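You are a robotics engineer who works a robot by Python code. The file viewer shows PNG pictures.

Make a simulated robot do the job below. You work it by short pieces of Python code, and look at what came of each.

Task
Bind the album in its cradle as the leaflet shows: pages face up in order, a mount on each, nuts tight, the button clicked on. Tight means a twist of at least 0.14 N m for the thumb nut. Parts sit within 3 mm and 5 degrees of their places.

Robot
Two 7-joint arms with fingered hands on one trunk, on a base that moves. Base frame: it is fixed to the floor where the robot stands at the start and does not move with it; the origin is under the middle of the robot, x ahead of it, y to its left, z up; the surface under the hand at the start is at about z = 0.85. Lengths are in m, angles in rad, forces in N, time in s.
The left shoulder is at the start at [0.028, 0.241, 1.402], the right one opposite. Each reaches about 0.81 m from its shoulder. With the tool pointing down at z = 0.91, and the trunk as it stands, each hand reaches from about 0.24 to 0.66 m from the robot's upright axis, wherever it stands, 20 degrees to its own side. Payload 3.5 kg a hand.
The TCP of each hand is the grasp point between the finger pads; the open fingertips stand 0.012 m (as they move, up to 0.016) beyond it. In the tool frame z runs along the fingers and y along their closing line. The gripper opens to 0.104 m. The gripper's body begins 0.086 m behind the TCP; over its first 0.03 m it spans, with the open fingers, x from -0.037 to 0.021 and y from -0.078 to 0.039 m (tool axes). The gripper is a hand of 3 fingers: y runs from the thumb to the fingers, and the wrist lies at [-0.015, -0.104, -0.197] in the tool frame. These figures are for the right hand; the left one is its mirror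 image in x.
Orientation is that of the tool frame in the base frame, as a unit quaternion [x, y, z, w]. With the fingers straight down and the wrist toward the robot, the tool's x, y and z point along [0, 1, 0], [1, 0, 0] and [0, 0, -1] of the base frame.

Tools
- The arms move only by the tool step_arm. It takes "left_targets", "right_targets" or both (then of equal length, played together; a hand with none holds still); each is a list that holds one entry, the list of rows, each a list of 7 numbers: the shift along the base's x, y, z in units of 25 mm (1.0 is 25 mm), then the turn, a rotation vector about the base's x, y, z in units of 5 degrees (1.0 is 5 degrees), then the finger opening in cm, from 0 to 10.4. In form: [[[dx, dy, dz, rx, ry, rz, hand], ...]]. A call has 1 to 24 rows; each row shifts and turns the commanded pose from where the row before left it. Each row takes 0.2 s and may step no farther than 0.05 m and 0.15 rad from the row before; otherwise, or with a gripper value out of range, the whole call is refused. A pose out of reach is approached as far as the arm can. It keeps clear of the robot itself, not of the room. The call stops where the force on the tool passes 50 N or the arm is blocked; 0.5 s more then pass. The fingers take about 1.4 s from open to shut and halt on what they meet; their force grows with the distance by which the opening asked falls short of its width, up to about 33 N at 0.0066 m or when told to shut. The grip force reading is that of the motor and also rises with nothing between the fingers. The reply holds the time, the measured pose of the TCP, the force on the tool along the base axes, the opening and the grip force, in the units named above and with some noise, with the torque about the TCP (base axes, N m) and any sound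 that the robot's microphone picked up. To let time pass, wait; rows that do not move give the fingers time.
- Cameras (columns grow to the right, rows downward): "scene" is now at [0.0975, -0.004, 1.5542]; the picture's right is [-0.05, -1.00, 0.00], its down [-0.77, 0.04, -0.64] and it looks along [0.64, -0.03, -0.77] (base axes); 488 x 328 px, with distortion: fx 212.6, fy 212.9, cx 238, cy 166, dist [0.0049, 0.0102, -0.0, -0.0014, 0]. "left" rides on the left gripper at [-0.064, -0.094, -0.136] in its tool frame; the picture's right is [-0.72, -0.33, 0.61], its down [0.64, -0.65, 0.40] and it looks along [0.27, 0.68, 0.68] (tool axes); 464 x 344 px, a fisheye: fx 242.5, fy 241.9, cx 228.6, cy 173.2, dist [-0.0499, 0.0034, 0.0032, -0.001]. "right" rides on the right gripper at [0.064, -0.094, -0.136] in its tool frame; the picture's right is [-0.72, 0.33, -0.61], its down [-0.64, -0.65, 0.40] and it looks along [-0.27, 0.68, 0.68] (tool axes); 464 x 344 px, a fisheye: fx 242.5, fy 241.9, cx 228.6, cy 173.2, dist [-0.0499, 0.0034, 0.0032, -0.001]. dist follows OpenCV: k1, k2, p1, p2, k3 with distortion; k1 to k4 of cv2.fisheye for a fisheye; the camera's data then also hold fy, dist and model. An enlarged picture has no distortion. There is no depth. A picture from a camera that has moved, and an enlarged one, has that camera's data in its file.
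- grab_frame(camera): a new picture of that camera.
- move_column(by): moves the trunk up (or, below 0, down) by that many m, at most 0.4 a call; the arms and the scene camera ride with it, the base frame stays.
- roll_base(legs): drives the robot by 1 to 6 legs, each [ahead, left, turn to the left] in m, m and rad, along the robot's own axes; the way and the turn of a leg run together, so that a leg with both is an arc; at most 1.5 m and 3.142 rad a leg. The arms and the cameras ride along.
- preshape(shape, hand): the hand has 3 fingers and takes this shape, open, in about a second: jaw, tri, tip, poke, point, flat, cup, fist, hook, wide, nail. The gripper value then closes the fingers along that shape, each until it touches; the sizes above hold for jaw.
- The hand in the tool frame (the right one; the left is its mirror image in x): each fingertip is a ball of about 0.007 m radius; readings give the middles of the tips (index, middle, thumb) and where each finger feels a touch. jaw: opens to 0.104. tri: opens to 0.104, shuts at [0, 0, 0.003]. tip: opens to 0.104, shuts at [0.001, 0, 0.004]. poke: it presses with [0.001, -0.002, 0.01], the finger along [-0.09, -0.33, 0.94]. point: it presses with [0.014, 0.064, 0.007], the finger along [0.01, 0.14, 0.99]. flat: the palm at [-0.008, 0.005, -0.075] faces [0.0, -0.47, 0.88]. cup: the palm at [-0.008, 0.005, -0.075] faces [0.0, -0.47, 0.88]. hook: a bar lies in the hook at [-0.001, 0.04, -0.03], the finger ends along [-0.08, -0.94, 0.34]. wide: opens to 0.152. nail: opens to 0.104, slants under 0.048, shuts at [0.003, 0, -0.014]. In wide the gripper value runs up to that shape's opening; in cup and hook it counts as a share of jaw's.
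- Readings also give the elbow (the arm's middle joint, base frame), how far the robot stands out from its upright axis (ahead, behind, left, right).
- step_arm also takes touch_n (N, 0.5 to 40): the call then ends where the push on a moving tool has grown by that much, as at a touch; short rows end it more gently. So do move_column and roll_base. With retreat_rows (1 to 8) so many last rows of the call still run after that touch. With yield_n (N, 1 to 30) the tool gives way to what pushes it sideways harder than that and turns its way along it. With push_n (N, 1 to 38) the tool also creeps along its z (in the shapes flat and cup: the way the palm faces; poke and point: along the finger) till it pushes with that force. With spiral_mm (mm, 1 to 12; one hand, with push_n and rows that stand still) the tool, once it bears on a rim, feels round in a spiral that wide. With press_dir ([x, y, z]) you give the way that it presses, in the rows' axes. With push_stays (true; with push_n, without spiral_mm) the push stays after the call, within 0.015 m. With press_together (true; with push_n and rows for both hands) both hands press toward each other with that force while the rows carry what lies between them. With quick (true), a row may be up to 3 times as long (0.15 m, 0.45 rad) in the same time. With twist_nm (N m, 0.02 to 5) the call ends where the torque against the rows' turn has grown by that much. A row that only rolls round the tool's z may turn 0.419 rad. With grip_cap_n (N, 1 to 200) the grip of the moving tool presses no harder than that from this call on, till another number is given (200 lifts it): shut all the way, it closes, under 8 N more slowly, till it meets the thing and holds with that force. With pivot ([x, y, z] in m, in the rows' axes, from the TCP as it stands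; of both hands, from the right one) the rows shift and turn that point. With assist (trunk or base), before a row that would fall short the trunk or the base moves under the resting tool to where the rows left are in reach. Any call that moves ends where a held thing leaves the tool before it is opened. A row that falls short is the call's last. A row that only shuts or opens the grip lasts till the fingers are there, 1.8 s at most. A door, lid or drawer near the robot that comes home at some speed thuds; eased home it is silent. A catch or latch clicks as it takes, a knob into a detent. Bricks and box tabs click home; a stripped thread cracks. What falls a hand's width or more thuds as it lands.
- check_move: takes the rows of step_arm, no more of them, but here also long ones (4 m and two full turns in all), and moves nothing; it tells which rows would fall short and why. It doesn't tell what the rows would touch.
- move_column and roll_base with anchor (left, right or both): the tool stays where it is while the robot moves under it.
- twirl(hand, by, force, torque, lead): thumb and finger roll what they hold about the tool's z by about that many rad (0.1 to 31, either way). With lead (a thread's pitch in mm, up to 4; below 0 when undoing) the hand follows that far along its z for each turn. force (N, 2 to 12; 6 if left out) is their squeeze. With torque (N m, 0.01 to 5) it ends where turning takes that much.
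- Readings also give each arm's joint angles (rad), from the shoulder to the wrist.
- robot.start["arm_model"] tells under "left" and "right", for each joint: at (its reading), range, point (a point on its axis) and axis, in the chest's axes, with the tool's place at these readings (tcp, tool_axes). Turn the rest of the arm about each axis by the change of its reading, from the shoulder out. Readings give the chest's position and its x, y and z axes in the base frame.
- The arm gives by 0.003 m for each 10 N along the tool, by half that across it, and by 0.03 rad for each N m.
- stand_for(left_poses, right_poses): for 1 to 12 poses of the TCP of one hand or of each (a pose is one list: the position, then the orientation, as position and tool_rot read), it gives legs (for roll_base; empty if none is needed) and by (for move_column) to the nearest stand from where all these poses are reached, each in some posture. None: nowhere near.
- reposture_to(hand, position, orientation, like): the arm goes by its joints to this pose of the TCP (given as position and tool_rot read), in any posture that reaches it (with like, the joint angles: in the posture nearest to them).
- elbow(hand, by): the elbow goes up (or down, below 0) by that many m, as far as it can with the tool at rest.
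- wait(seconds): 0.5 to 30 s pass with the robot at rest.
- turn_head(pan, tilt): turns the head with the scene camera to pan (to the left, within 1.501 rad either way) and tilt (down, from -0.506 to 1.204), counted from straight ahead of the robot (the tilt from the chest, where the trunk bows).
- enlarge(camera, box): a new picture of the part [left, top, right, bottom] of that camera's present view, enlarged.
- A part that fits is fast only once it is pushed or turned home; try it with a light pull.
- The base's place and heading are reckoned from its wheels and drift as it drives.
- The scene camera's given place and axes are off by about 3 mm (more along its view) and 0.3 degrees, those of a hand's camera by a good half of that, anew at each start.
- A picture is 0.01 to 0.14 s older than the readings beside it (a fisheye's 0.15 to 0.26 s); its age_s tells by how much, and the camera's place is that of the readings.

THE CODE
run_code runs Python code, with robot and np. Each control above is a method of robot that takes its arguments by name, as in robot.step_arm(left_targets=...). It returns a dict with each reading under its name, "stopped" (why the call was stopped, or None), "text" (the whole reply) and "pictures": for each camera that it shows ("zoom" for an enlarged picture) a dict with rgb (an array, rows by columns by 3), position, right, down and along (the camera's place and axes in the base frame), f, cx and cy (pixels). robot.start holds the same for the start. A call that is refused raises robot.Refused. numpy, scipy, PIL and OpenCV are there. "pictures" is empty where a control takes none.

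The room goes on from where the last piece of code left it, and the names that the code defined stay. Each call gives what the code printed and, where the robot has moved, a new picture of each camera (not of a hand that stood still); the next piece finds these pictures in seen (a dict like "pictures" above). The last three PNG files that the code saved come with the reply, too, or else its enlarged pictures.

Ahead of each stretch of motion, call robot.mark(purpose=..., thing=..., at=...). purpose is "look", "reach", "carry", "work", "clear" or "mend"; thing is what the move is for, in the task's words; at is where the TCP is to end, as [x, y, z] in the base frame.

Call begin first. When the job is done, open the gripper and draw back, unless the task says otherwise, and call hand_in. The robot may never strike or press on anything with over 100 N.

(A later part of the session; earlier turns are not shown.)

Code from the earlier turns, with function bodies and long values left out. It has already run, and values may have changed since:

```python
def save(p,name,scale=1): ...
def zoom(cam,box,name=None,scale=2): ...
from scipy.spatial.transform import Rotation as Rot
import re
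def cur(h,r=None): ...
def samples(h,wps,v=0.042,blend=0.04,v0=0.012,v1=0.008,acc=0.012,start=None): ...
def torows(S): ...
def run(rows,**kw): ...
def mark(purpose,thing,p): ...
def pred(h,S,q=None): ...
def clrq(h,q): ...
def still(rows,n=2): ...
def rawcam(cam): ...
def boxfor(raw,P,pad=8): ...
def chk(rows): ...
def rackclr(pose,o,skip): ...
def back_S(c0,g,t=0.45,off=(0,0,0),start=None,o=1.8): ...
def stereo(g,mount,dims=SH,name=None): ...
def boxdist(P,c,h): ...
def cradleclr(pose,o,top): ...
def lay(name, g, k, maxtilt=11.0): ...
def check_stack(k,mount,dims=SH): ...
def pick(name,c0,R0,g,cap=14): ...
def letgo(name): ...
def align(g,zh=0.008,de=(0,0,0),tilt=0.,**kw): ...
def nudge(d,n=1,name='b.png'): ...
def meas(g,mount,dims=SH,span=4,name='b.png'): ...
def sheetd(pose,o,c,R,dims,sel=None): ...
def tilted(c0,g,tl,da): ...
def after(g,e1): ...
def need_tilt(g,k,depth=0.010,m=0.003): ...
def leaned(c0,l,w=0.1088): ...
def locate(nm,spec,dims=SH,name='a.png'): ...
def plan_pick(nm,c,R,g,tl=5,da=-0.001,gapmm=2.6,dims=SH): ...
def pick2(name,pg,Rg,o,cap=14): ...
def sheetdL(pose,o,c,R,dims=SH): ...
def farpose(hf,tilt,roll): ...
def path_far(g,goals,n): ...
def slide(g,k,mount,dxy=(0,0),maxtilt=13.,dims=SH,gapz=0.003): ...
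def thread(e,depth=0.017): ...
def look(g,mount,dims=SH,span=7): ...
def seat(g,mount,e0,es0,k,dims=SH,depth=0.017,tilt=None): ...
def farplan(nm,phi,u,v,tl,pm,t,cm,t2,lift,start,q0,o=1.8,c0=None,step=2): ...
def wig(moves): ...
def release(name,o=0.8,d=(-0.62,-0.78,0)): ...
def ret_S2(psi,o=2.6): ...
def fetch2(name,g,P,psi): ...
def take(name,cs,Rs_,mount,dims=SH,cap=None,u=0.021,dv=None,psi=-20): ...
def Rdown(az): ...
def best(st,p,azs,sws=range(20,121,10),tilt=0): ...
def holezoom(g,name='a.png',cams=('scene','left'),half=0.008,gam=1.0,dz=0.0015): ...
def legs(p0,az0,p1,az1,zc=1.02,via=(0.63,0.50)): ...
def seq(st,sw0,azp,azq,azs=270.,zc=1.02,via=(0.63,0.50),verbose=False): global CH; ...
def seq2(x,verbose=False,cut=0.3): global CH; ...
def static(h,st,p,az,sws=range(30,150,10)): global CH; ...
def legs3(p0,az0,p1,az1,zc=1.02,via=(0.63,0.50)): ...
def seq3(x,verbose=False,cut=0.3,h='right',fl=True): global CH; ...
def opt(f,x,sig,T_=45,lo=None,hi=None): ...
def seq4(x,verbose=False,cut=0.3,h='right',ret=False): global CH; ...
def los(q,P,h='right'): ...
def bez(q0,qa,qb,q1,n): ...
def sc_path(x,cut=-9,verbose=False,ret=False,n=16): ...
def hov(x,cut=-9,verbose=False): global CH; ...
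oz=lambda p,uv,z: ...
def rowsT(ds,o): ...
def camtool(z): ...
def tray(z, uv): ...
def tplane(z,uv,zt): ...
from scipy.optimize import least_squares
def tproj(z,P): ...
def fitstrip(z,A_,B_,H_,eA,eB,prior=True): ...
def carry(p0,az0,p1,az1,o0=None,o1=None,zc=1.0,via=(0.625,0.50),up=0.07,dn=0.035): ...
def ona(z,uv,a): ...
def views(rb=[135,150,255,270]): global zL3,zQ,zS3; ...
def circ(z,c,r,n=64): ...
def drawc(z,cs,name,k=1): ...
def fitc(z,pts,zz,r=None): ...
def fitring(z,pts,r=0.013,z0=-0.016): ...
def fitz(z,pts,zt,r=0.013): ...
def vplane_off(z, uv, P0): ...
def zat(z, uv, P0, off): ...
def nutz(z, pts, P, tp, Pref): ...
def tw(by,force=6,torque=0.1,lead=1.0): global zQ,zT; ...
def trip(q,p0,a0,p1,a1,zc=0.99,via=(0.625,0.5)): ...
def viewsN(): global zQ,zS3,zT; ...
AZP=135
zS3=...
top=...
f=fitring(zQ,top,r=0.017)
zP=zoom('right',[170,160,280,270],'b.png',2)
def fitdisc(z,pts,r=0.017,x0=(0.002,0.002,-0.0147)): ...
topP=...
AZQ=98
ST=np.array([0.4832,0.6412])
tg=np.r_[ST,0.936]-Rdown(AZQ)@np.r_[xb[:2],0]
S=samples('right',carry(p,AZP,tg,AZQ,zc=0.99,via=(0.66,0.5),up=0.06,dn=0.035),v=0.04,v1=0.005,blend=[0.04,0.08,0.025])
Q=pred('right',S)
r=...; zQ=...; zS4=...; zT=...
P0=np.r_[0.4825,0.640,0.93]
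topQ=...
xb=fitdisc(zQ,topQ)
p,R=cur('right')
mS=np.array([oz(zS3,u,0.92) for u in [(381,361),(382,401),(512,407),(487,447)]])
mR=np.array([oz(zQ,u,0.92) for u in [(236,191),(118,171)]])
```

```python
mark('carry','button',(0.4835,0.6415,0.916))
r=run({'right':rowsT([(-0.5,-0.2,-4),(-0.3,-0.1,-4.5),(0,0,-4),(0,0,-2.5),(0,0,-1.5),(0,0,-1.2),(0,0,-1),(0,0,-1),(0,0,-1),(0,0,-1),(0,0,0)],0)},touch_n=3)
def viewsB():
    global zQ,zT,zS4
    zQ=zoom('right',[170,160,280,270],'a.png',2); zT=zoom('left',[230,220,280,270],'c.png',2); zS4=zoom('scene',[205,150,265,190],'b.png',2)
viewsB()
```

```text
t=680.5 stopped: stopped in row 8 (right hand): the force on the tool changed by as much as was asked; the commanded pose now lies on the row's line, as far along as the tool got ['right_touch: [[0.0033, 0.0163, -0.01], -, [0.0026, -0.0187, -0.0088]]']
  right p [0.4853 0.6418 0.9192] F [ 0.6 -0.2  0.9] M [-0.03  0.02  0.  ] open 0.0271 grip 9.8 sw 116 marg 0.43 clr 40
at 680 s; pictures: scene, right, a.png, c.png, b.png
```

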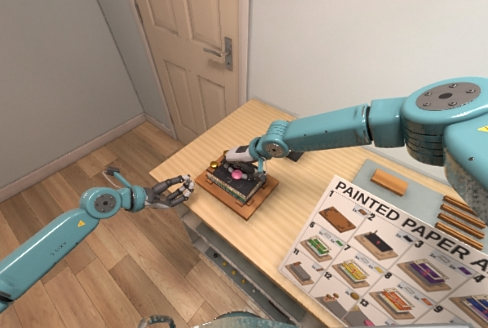

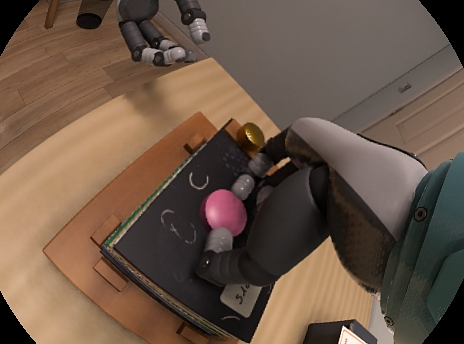

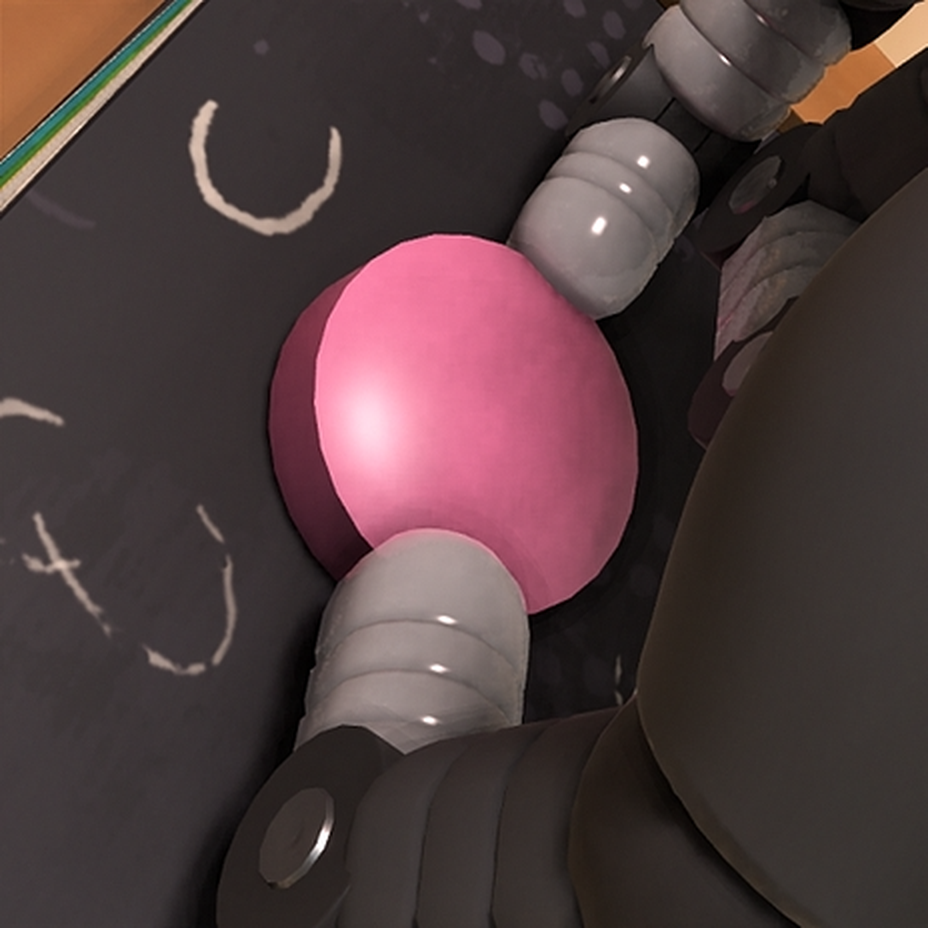

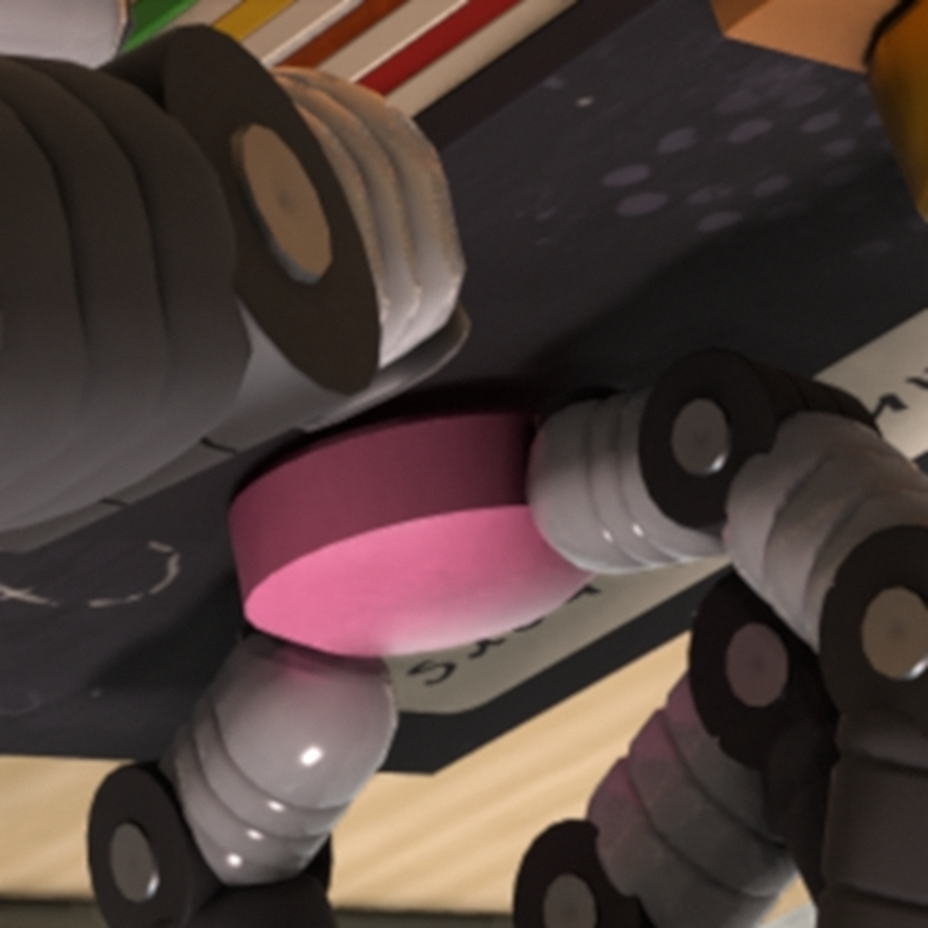

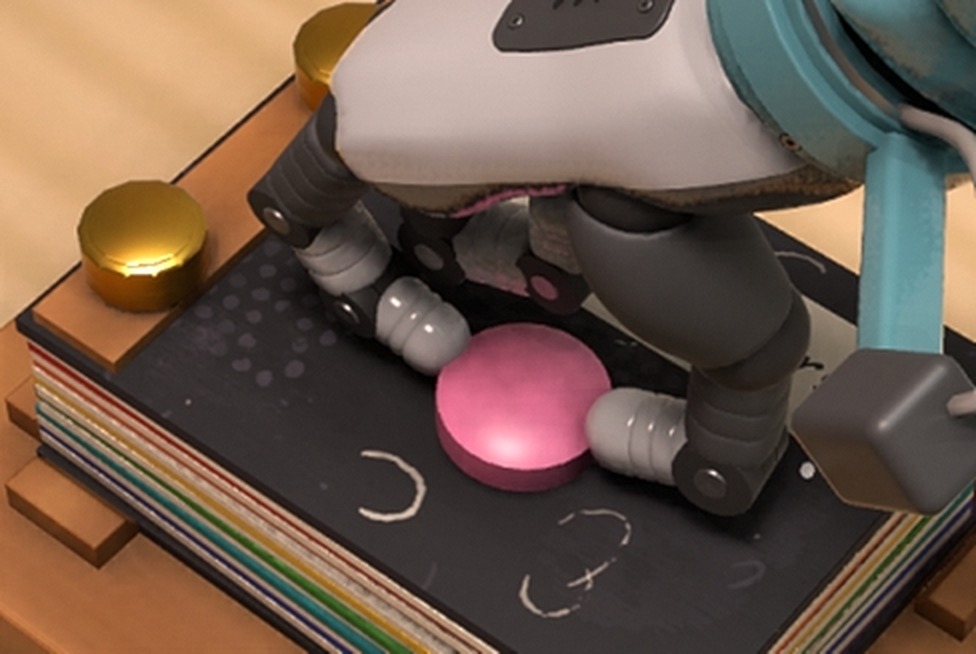

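```python
print('L btn left',vplane_off(zT,(230,517),P0),vplane_off(zT,(246,608),P0),'ref dot',vplane_off(zT,(585,101),P0))
zT_ref=zoom('left',[215,205,295,285]); print('ref dot same pic',vplane_off(zT_ref,(534,185),P0))
print('S C now',vplane_off(zS4,(363,453),P0),'btn',vplane_off(zS4,(436,400),P0),vplane_off(zS4,(437,422),P0),vplane_off(zS4,(611,388),P0))
save(zT_ref,'c.png',2)
```

```text
L btn left (17.09, array([-0.64, -0.77])) (17.75, array([-0.64, -0.77])) ref dot (-25.5, array([-0.53, -0.85]))
ref dot same pic (-25.7, array([-0.53, -0.85]))
S C now (-33.32, array([ 0.71, -0.71])) btn (-18.53, array([ 0.68, -0.73])) (-18.49, array([ 0.68, -0.73])) (15.44, array([ 0.62, -0.79]))
at 680 s; pictures: c.png
```

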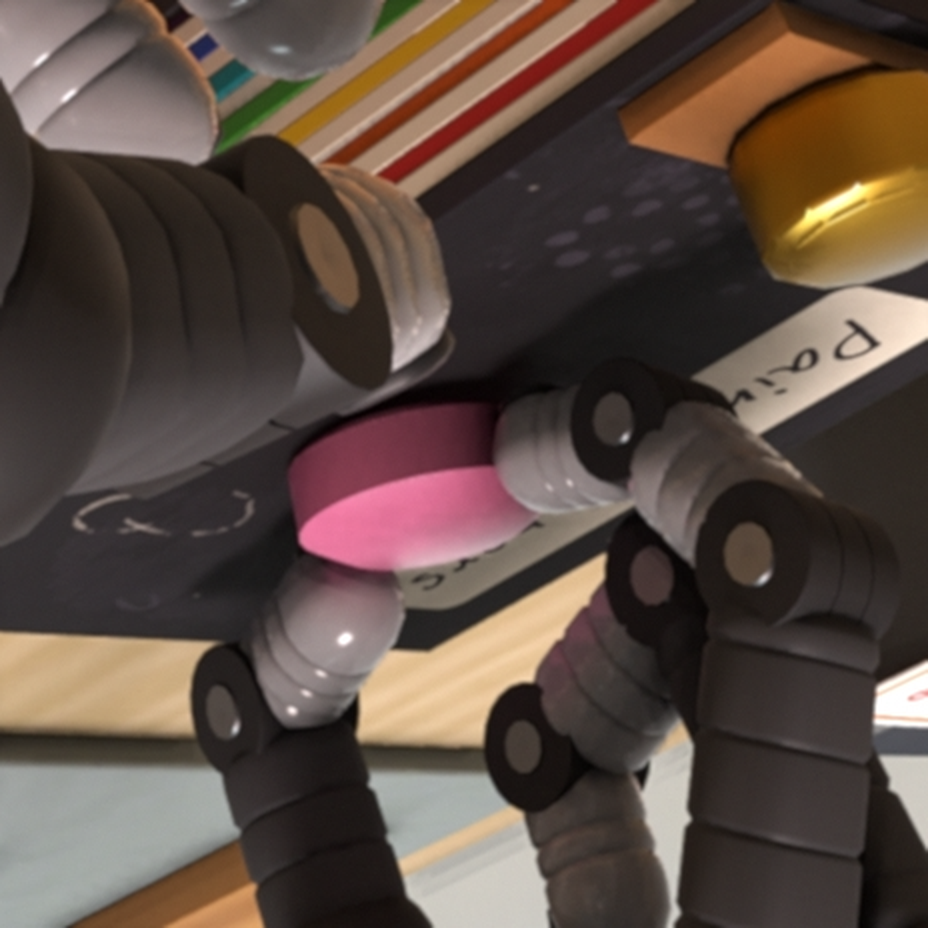

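```python
mark('work','button',(0.485,0.642,0.913))
r=run({'right':rowsT([(0,0,0)]*7,0)},push_n=12); print([l for l in r['text'].split('\n') if not re.match('left_|right_|chest|trunk|robot|stands|head',l)]); print(r['right_fingertips'])
viewsB()
```

```text
t=682.2 stopped: None ['right_touch: [[0.0032, 0.016, -0.011], -, [0.0037, -0.0164, -0.0097]]', 'heard: snap']
  right p [0.4839 0.6421 0.9154] F [-0.1 -4.  12.3] M [-0.1   0.04 -0.01] open 0.0278 grip 9.9 sw 116 marg 0.44 clr 37
['time: 682.2', "right joints allow a turn about the tool's z of: [0.0, 0.0]", 'heard: snap']
[[0.0026, 0.0223, -0.0128], [-0.0082, -0.0026, -0.0582], [0.0015, -0.0236, -0.016]]
at 682 s; pictures: scene, right, a.png, c.png, b.png
```

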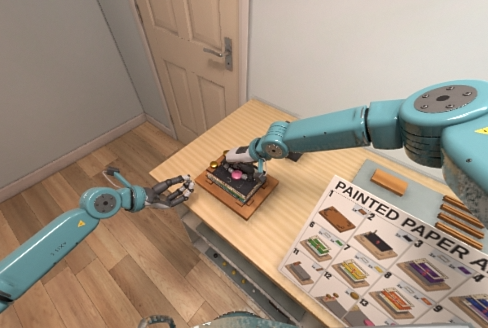

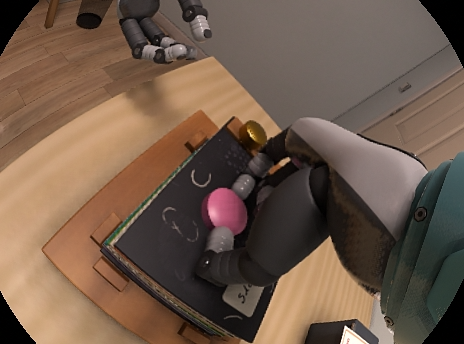

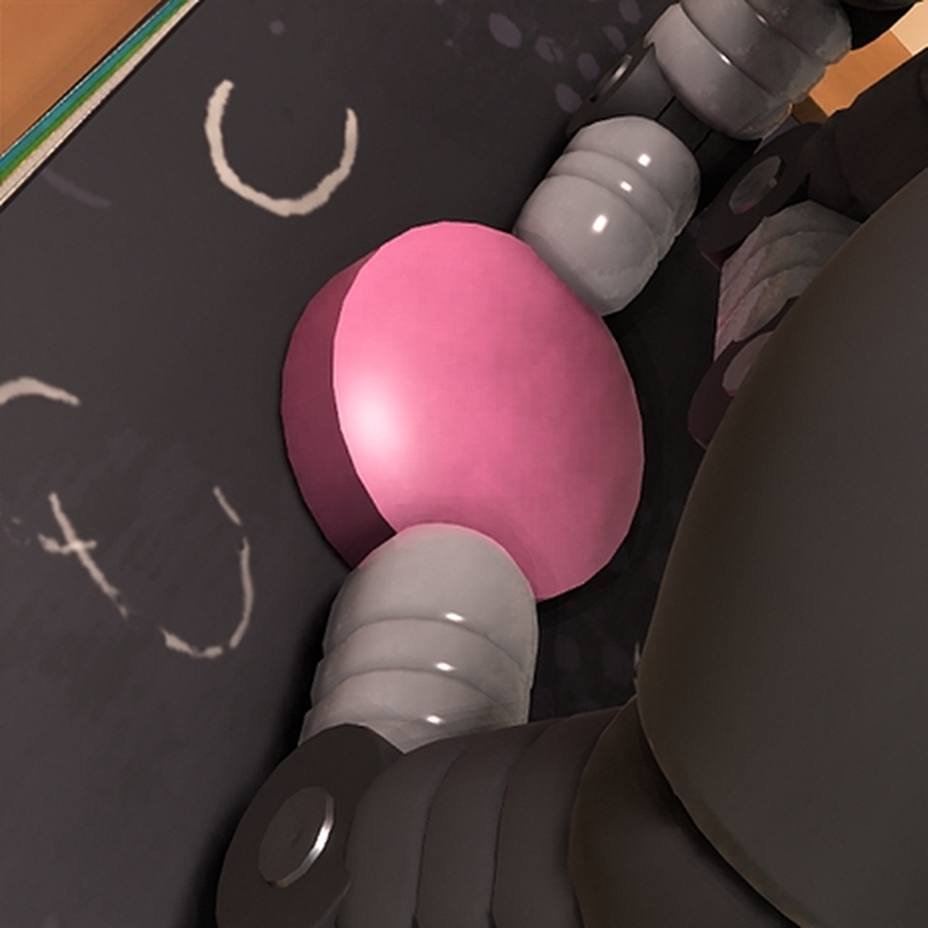

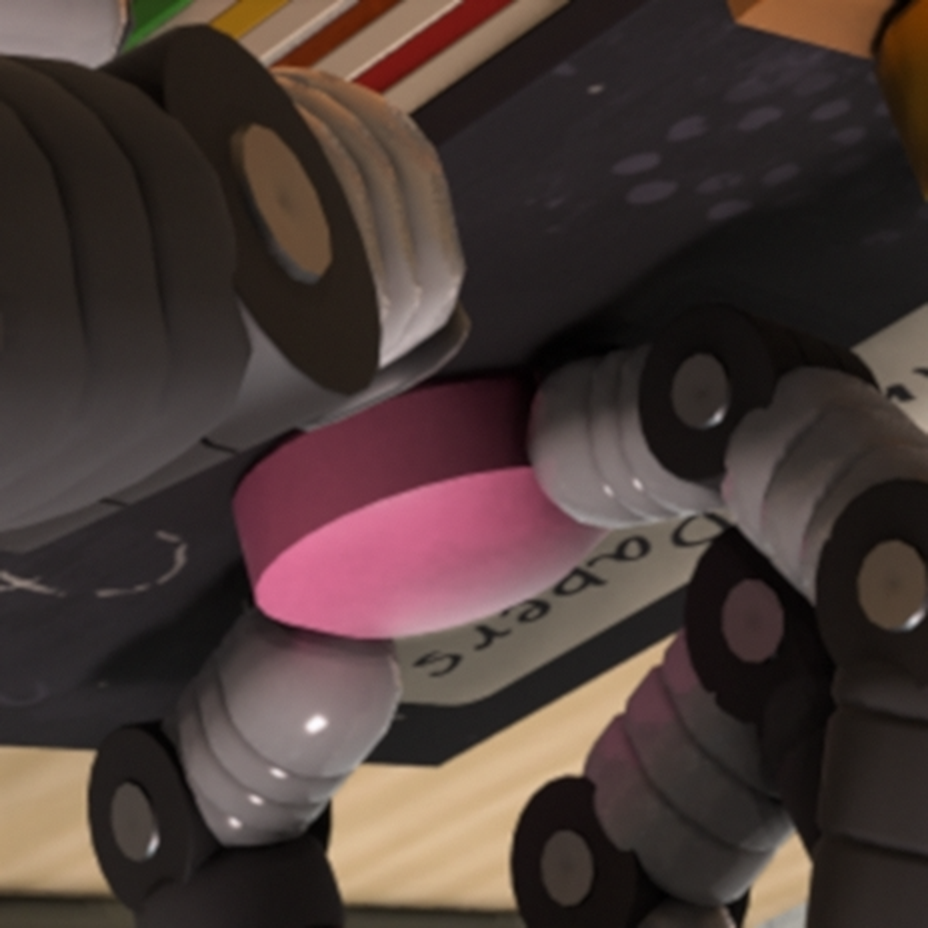

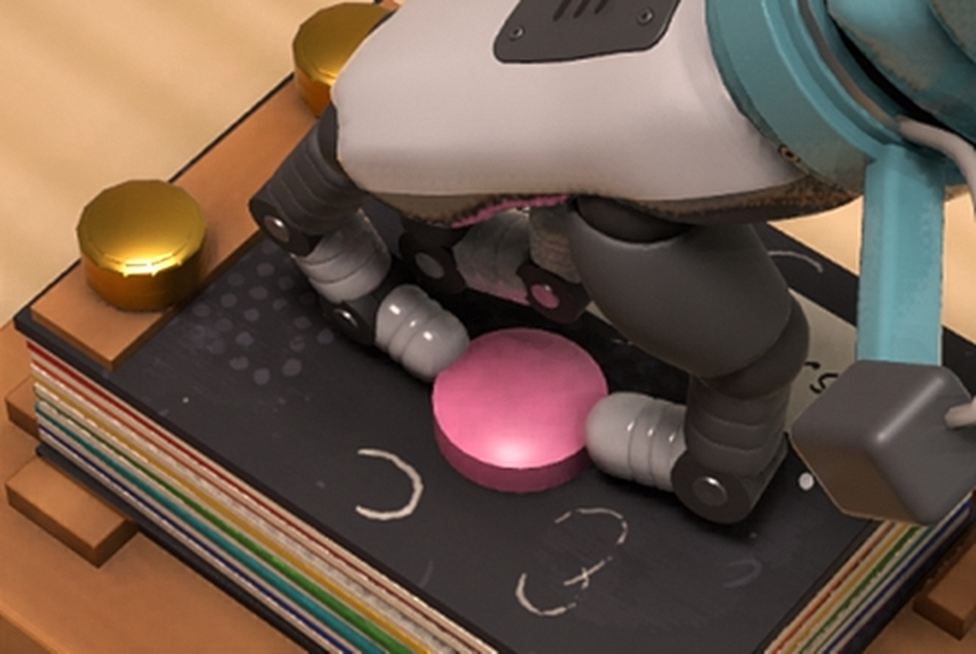

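```python
zT_push=zT
r=run({'right':rowsT([(0,-0.3,1.0),(0,-0.3,1.0),(0,0,0.6),(0,0,0),(0,0,0)],0)}); print(r['right_mean force'])
for k in range(4):
    fz=r['right_mean force'][2]
    if fz<-1.3: break
    r=run({'right':rowsT([(0,0,min(2.0,max(0.8,0.3*(fz+2)))),(0,0,0),(0,0,0),(0,0,0)],0)}); print(r['right_mean force'])
viewsB()
```

```text
t=683.3 stopped: None ['right_touch: [[0.0026, 0.017, -0.0102], -, [0.004, -0.0173, -0.0102]]']
  right p [0.4837 0.6417 0.9156] F [0.9 0.1 7.7] M [-0.13  0.03  0.02] open 0.0282 grip 10.1 sw 116 marg 0.44 clr 38
[1.17, 0.16, 7.1]
t=684.3 stopped: None ['right_touch: [[0.0024, 0.0166, -0.0119], -, [0.0043, -0.0172, -0.0105]]']
  right p [0.4854 0.6398 0.9153] F [-0.8  1.5  3.2] M [-0.15  0.    0.01] open 0.0273 grip 9.5 sw 116 marg 0.44 clr 38
[0.07, 1.14, 2.72]
t=685.2 stopped: None ['right_touch: [[0.0038, 0.0164, -0.0103], -, [0.0041, -0.0167, -0.0096]]']
  right p [0.4853 0.6398 0.9158] F [1.2 1.4 0.9] M [-0.08 -0.01  0.02] open 0.028 grip 10.1 sw 116 marg 0.44 clr 39
[0.88, 1.07, 1.69]
t=686.1 stopped: None ['right_touch: [[0.0041, 0.0153, -0.0113], -, [0.0045, -0.0173, -0.0099]]']
  right p [0.4842 0.6403 0.9164] F [0.7 1.9 0. ] M [-0.12 -0.03 -0.05] open 0.0279 grip 10.0 sw 116 marg 0.44 clr 39
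[1.38, 1.15, 0.91]
t=687.0 stopped: None ['right_touch: [[0.004, 0.0157, -0.01], -, [0.004, -0.0168, -0.0103]]']
  right p [0.4838 0.6396 0.9183] F [-1.6  2.  -0.7] M [-0.09 -0.05  0.  ] open 0.0276 grip 9.9 sw 116 marg 0.44 clr 40
[0.48, 2.15, -0.49]
at 687 s; pictures: scene, a.png, c.png, b.png
```

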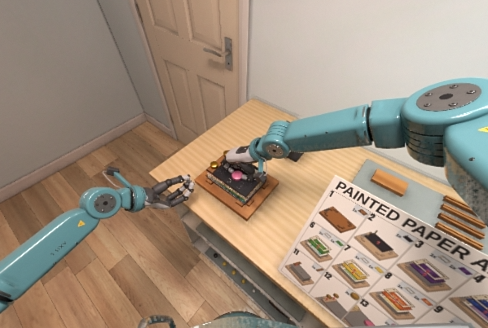

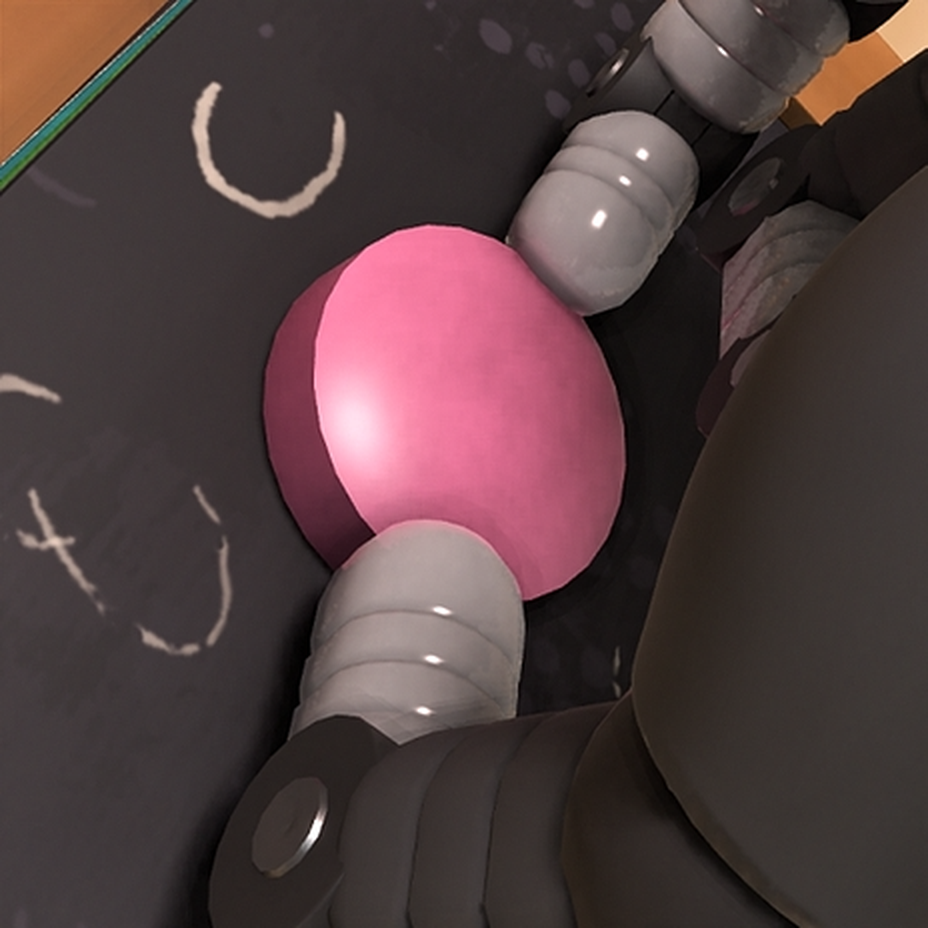

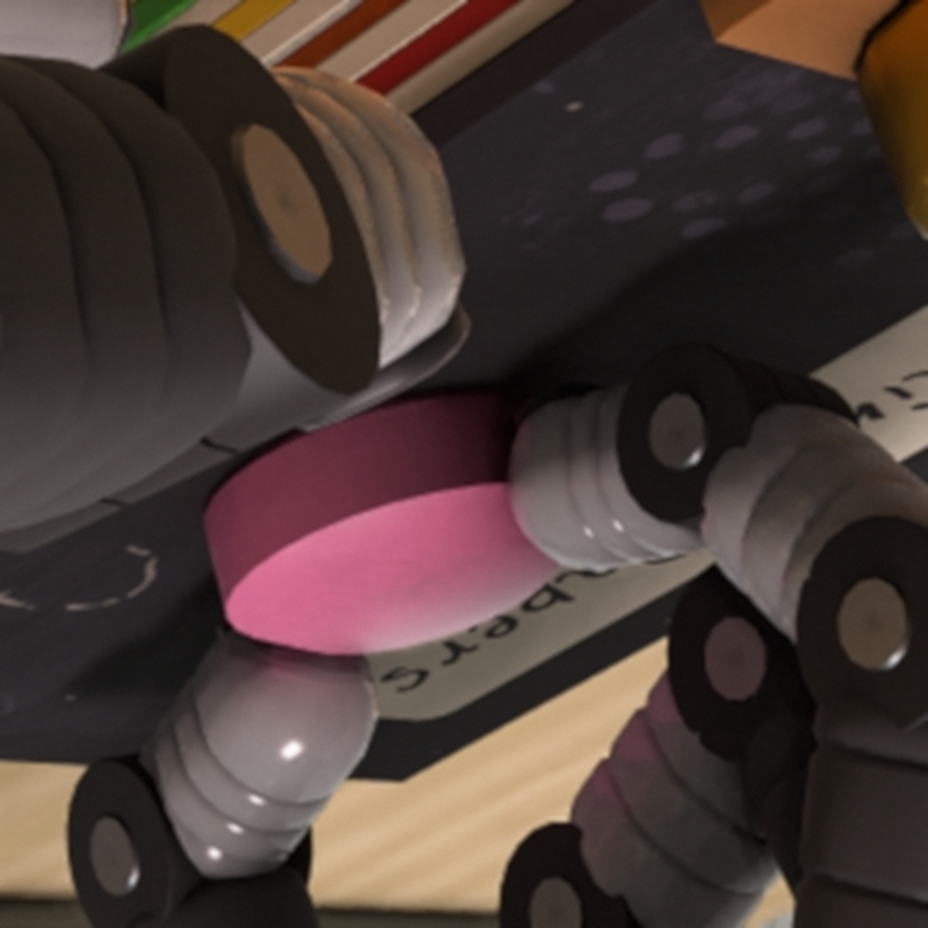

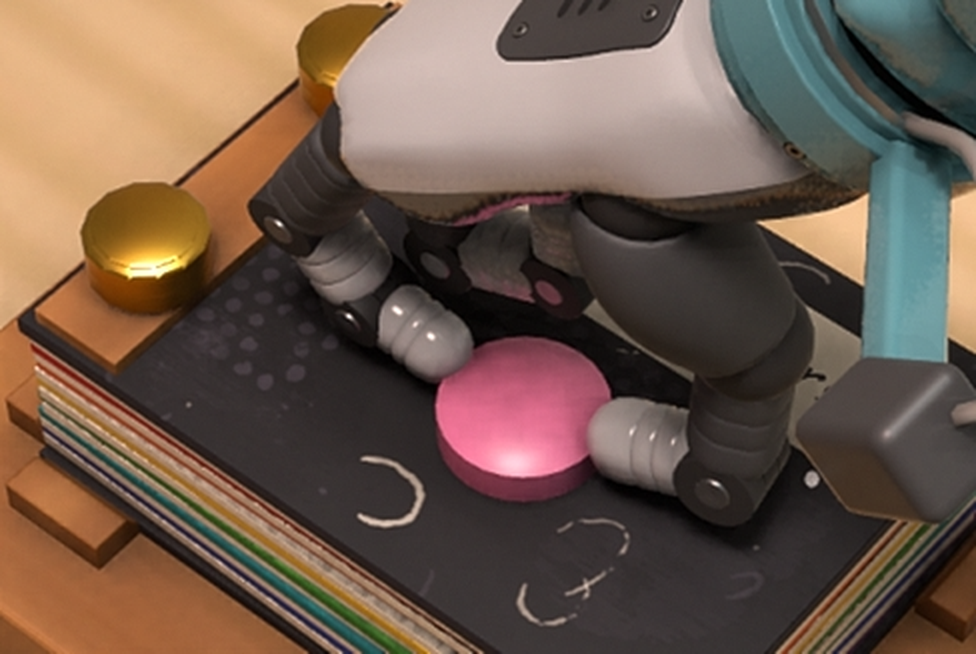

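```python
r=run({'right':rowsT([(0,0.8,1.2),(0,0,0),(0,0,0),(0,0,0)],0)}); print(r['right_mean force'])
viewsB()
```

```text
t=687.9 stopped: None ['right_touch: [[0.0041, 0.0158, -0.0094], -, [0.0046, -0.0185, -0.0093]]']
  right p [0.4844 0.6406 0.9182] F [-0.4  0.9 -1. ] M [-0.06 -0.02  0.01] open 0.0275 grip 10.3 sw 116 marg 0.44 clr 40
[0.2, 0.99, -1.04]
at 688 s; pictures: scene, a.png, c.png, b.png
```

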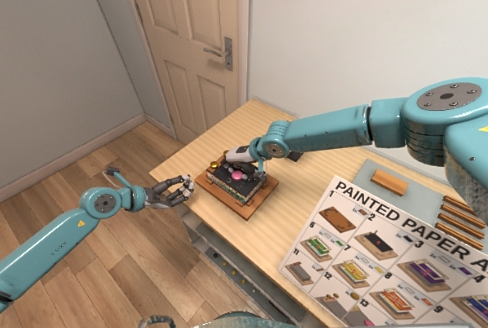

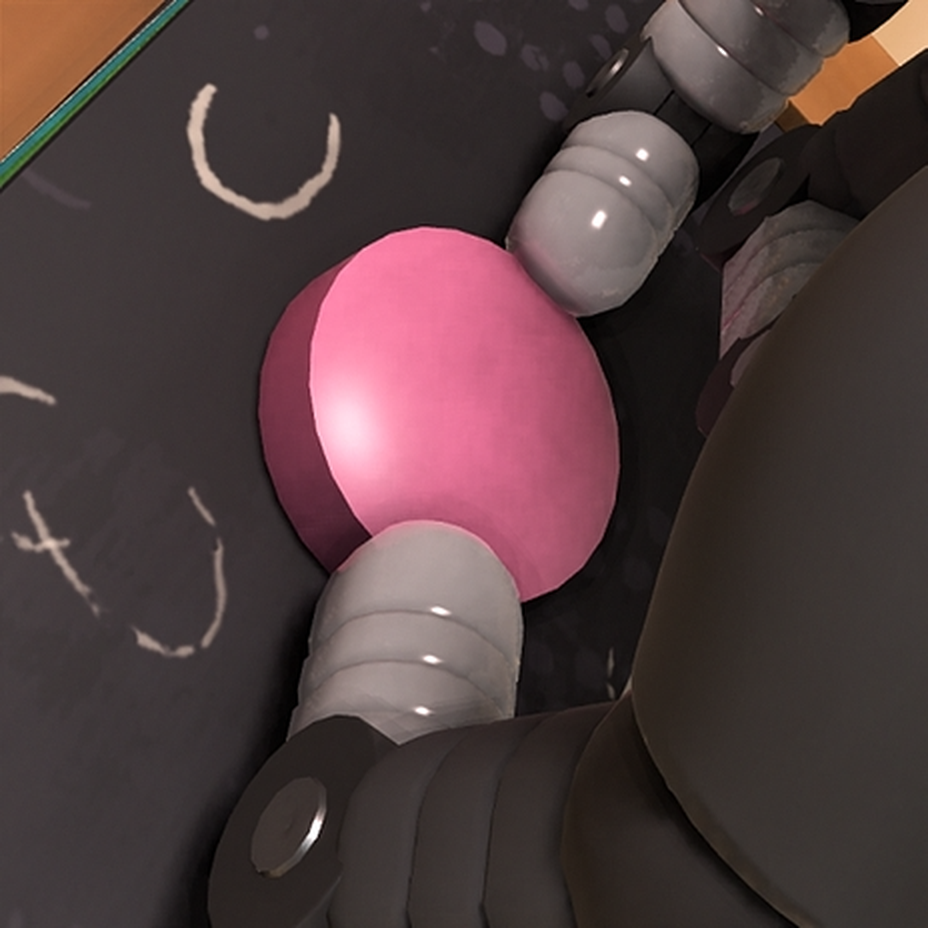

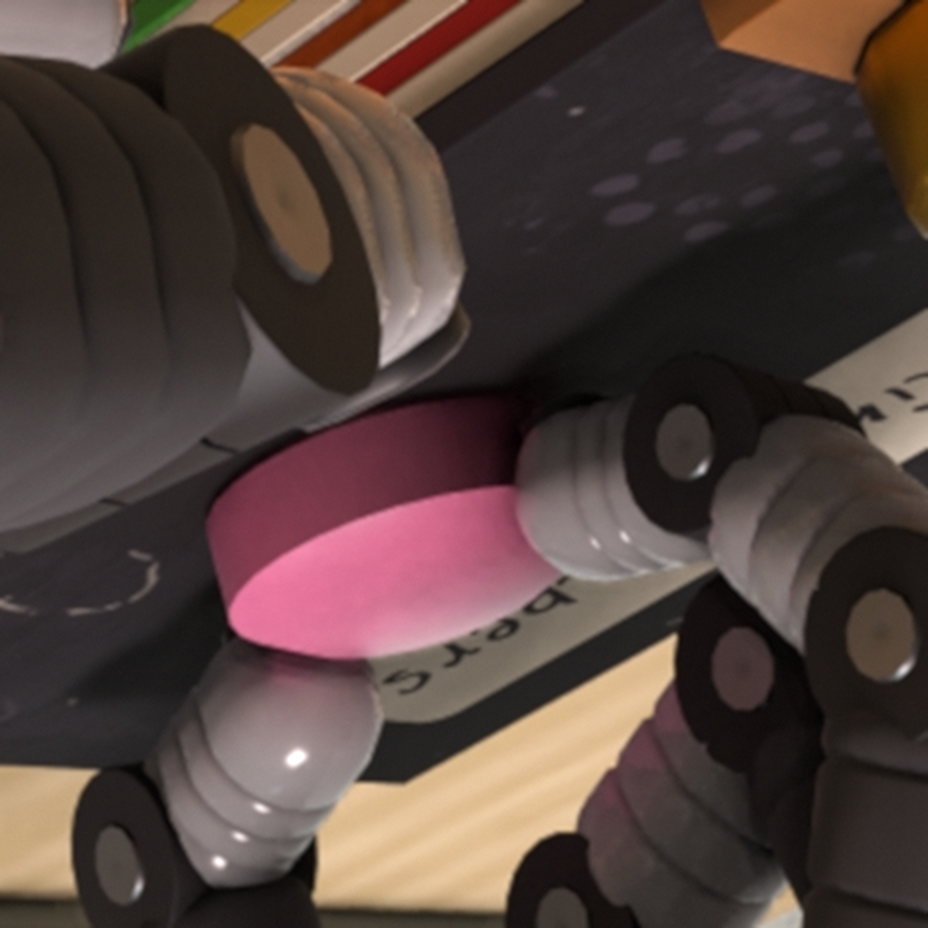

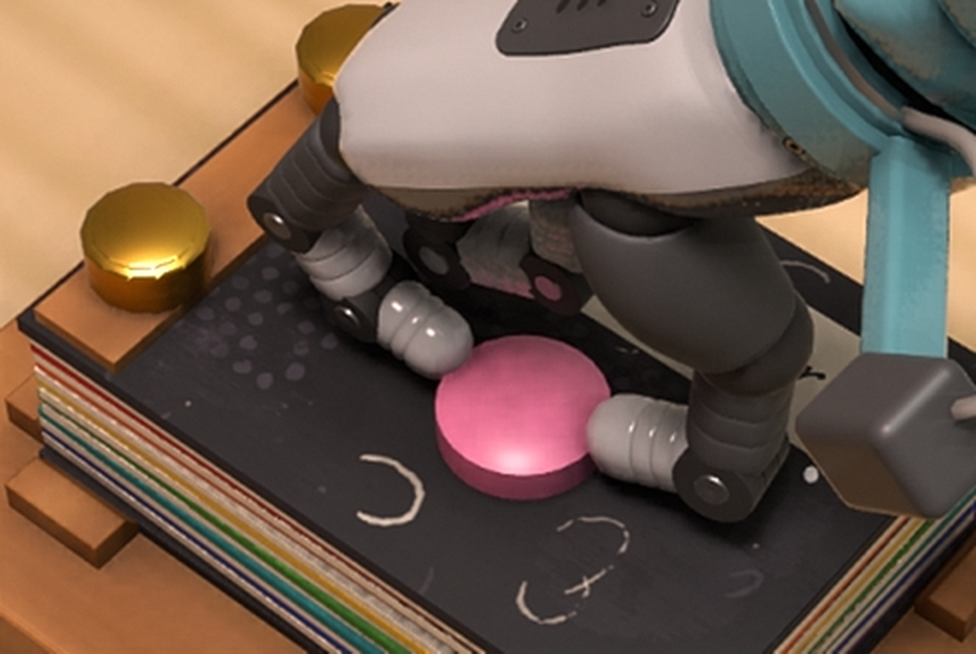

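```python
mark('clear','button',(0.50,0.60,1.07))
r=run({'right':rowsT([(0,0,0)],4.6)})
p,R=cur('right'); pl,Rl=cur('left')
Sr=samples('right',[(p+[0,0,0.07],R,4.6),(np.array([0.51,0.60,1.07]),R,7.0)],v=0.035); Sl=samples('left',[(pl+[-0.07,0.0,0.05],Rl,7.0)],v=0.012,v0=0.006,v1=0.006)
Q=pred('right',Sr); Ql=pred('left',Sl); rows={'right':torows(Sr),'left':torows(Sl)}
if min(clrq('right',q) for q in Q)>0.035 and chk(rows):
    r=run({h:still(v,1) for h,v in rows.items()})
    zS5=zoom('scene',[187,140,289,222],'b.png',2); raw=rawcam('left'); zT=zoom('left',boxfor(raw,[(0.40,0.78,0.86),(0.59,0.78,0.94),(0.40,0.55,0.86),(0.56,0.56,0.94)],4),'c.png',2)
    raw=rawcam('right'); zQ=zoom('right',boxfor(raw,[(0.40,0.78,0.87),(0.59,0.78,0.92),(0.40,0.54,0.87),(0.59,0.54,0.92)],4),'a.png',2)
```

```text
t=689.1 stopped: None []
  right p [0.4843 0.6405 0.9187] F [ 0.2  0.4 -0.5] M [-0.02  0.01  0.  ] open 0.0457 grip 0.0 sw 116 marg 0.44 clr 40
right rows 7 sw [116, 116, 116, 115, 114, 113, 113] 113 marg 0.44 clr 47 end [ 1.85  0.55 -2.04  1.66  1.66 -0.57  0.13] err 0.0000
left rows 9 sw [55, 57, 58, 59, 61, 63, 64, 66, 67] 67 marg 0.51 clr 321 end [ 0.13  0.94 -0.48  2.01 -1.76  0.69 -0.47] err 0.0000
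['every row is in reach']
t=691.6 stopped: None []
  right p [0.5114 0.6023 1.0712] F [-0.   0.1 -0.6] M [-0.02 -0.02  0.01] open 0.0703 grip 0.1 sw 113 marg 0.52 clr 123
  left p [0.2877 0.7266 0.9993] F [-0.3 -0.1 -0.5] M [-0.    0.01  0.02] open 0.0713 grip 0.0 sw 67 marg 0.52 clr 343
at 692 s; pictures: scene, right, left, b.png, c.png, a.png
```

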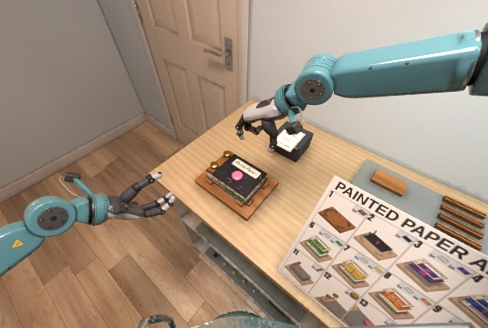

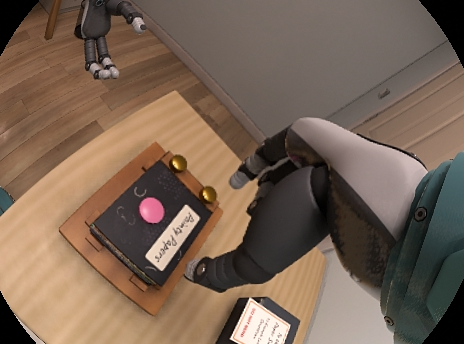

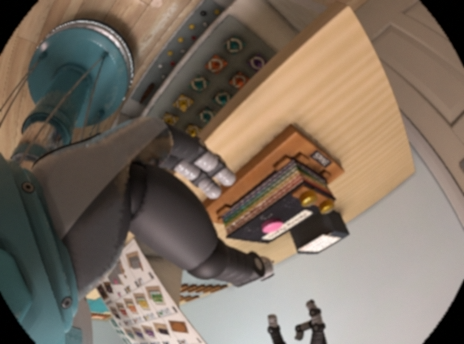

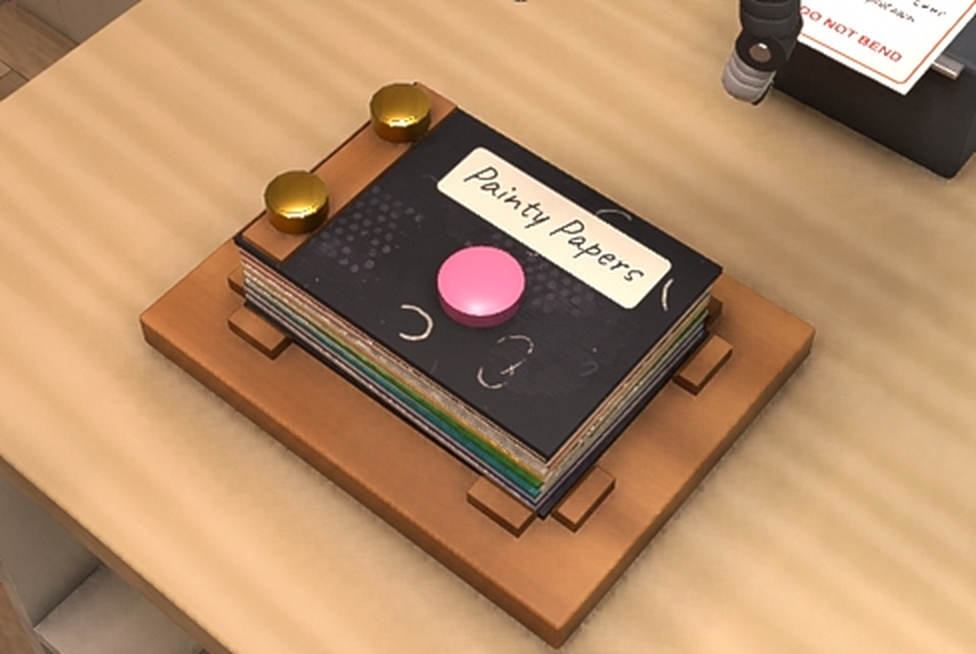

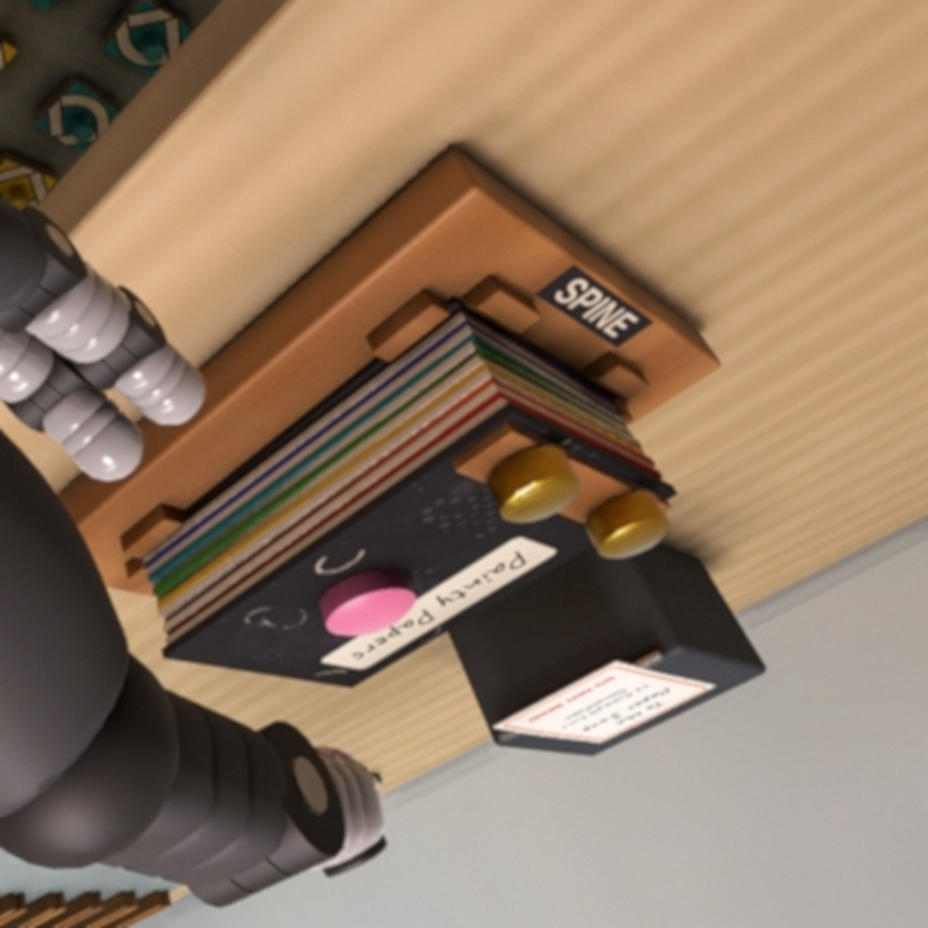

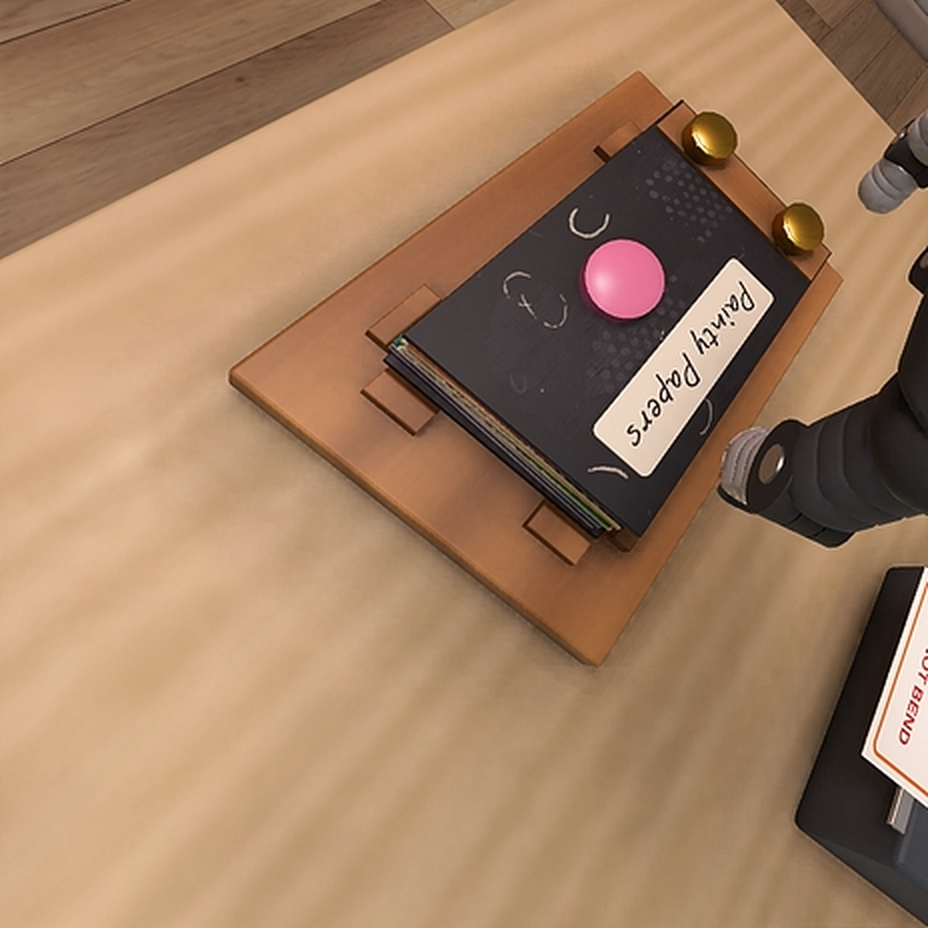

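```python
raw=rawcam('left')
zb=zoom('left',boxfor(raw,[(0.46,0.62,0.92),(0.505,0.665,0.93),(0.46,0.665,0.92),(0.505,0.62,0.93)],6),'a.png',2)
zc=zoom('left',boxfor(raw,[(0.42,0.75,0.87),(0.56,0.75,0.94),(0.43,0.69,0.87),(0.44,0.69,0.94)],3),'b.png',2)
zd=zoom('scene',[228,170,276,212],'c.png',2)
```

```text
at 692 s; pictures: a.png, b.png, c.png
```

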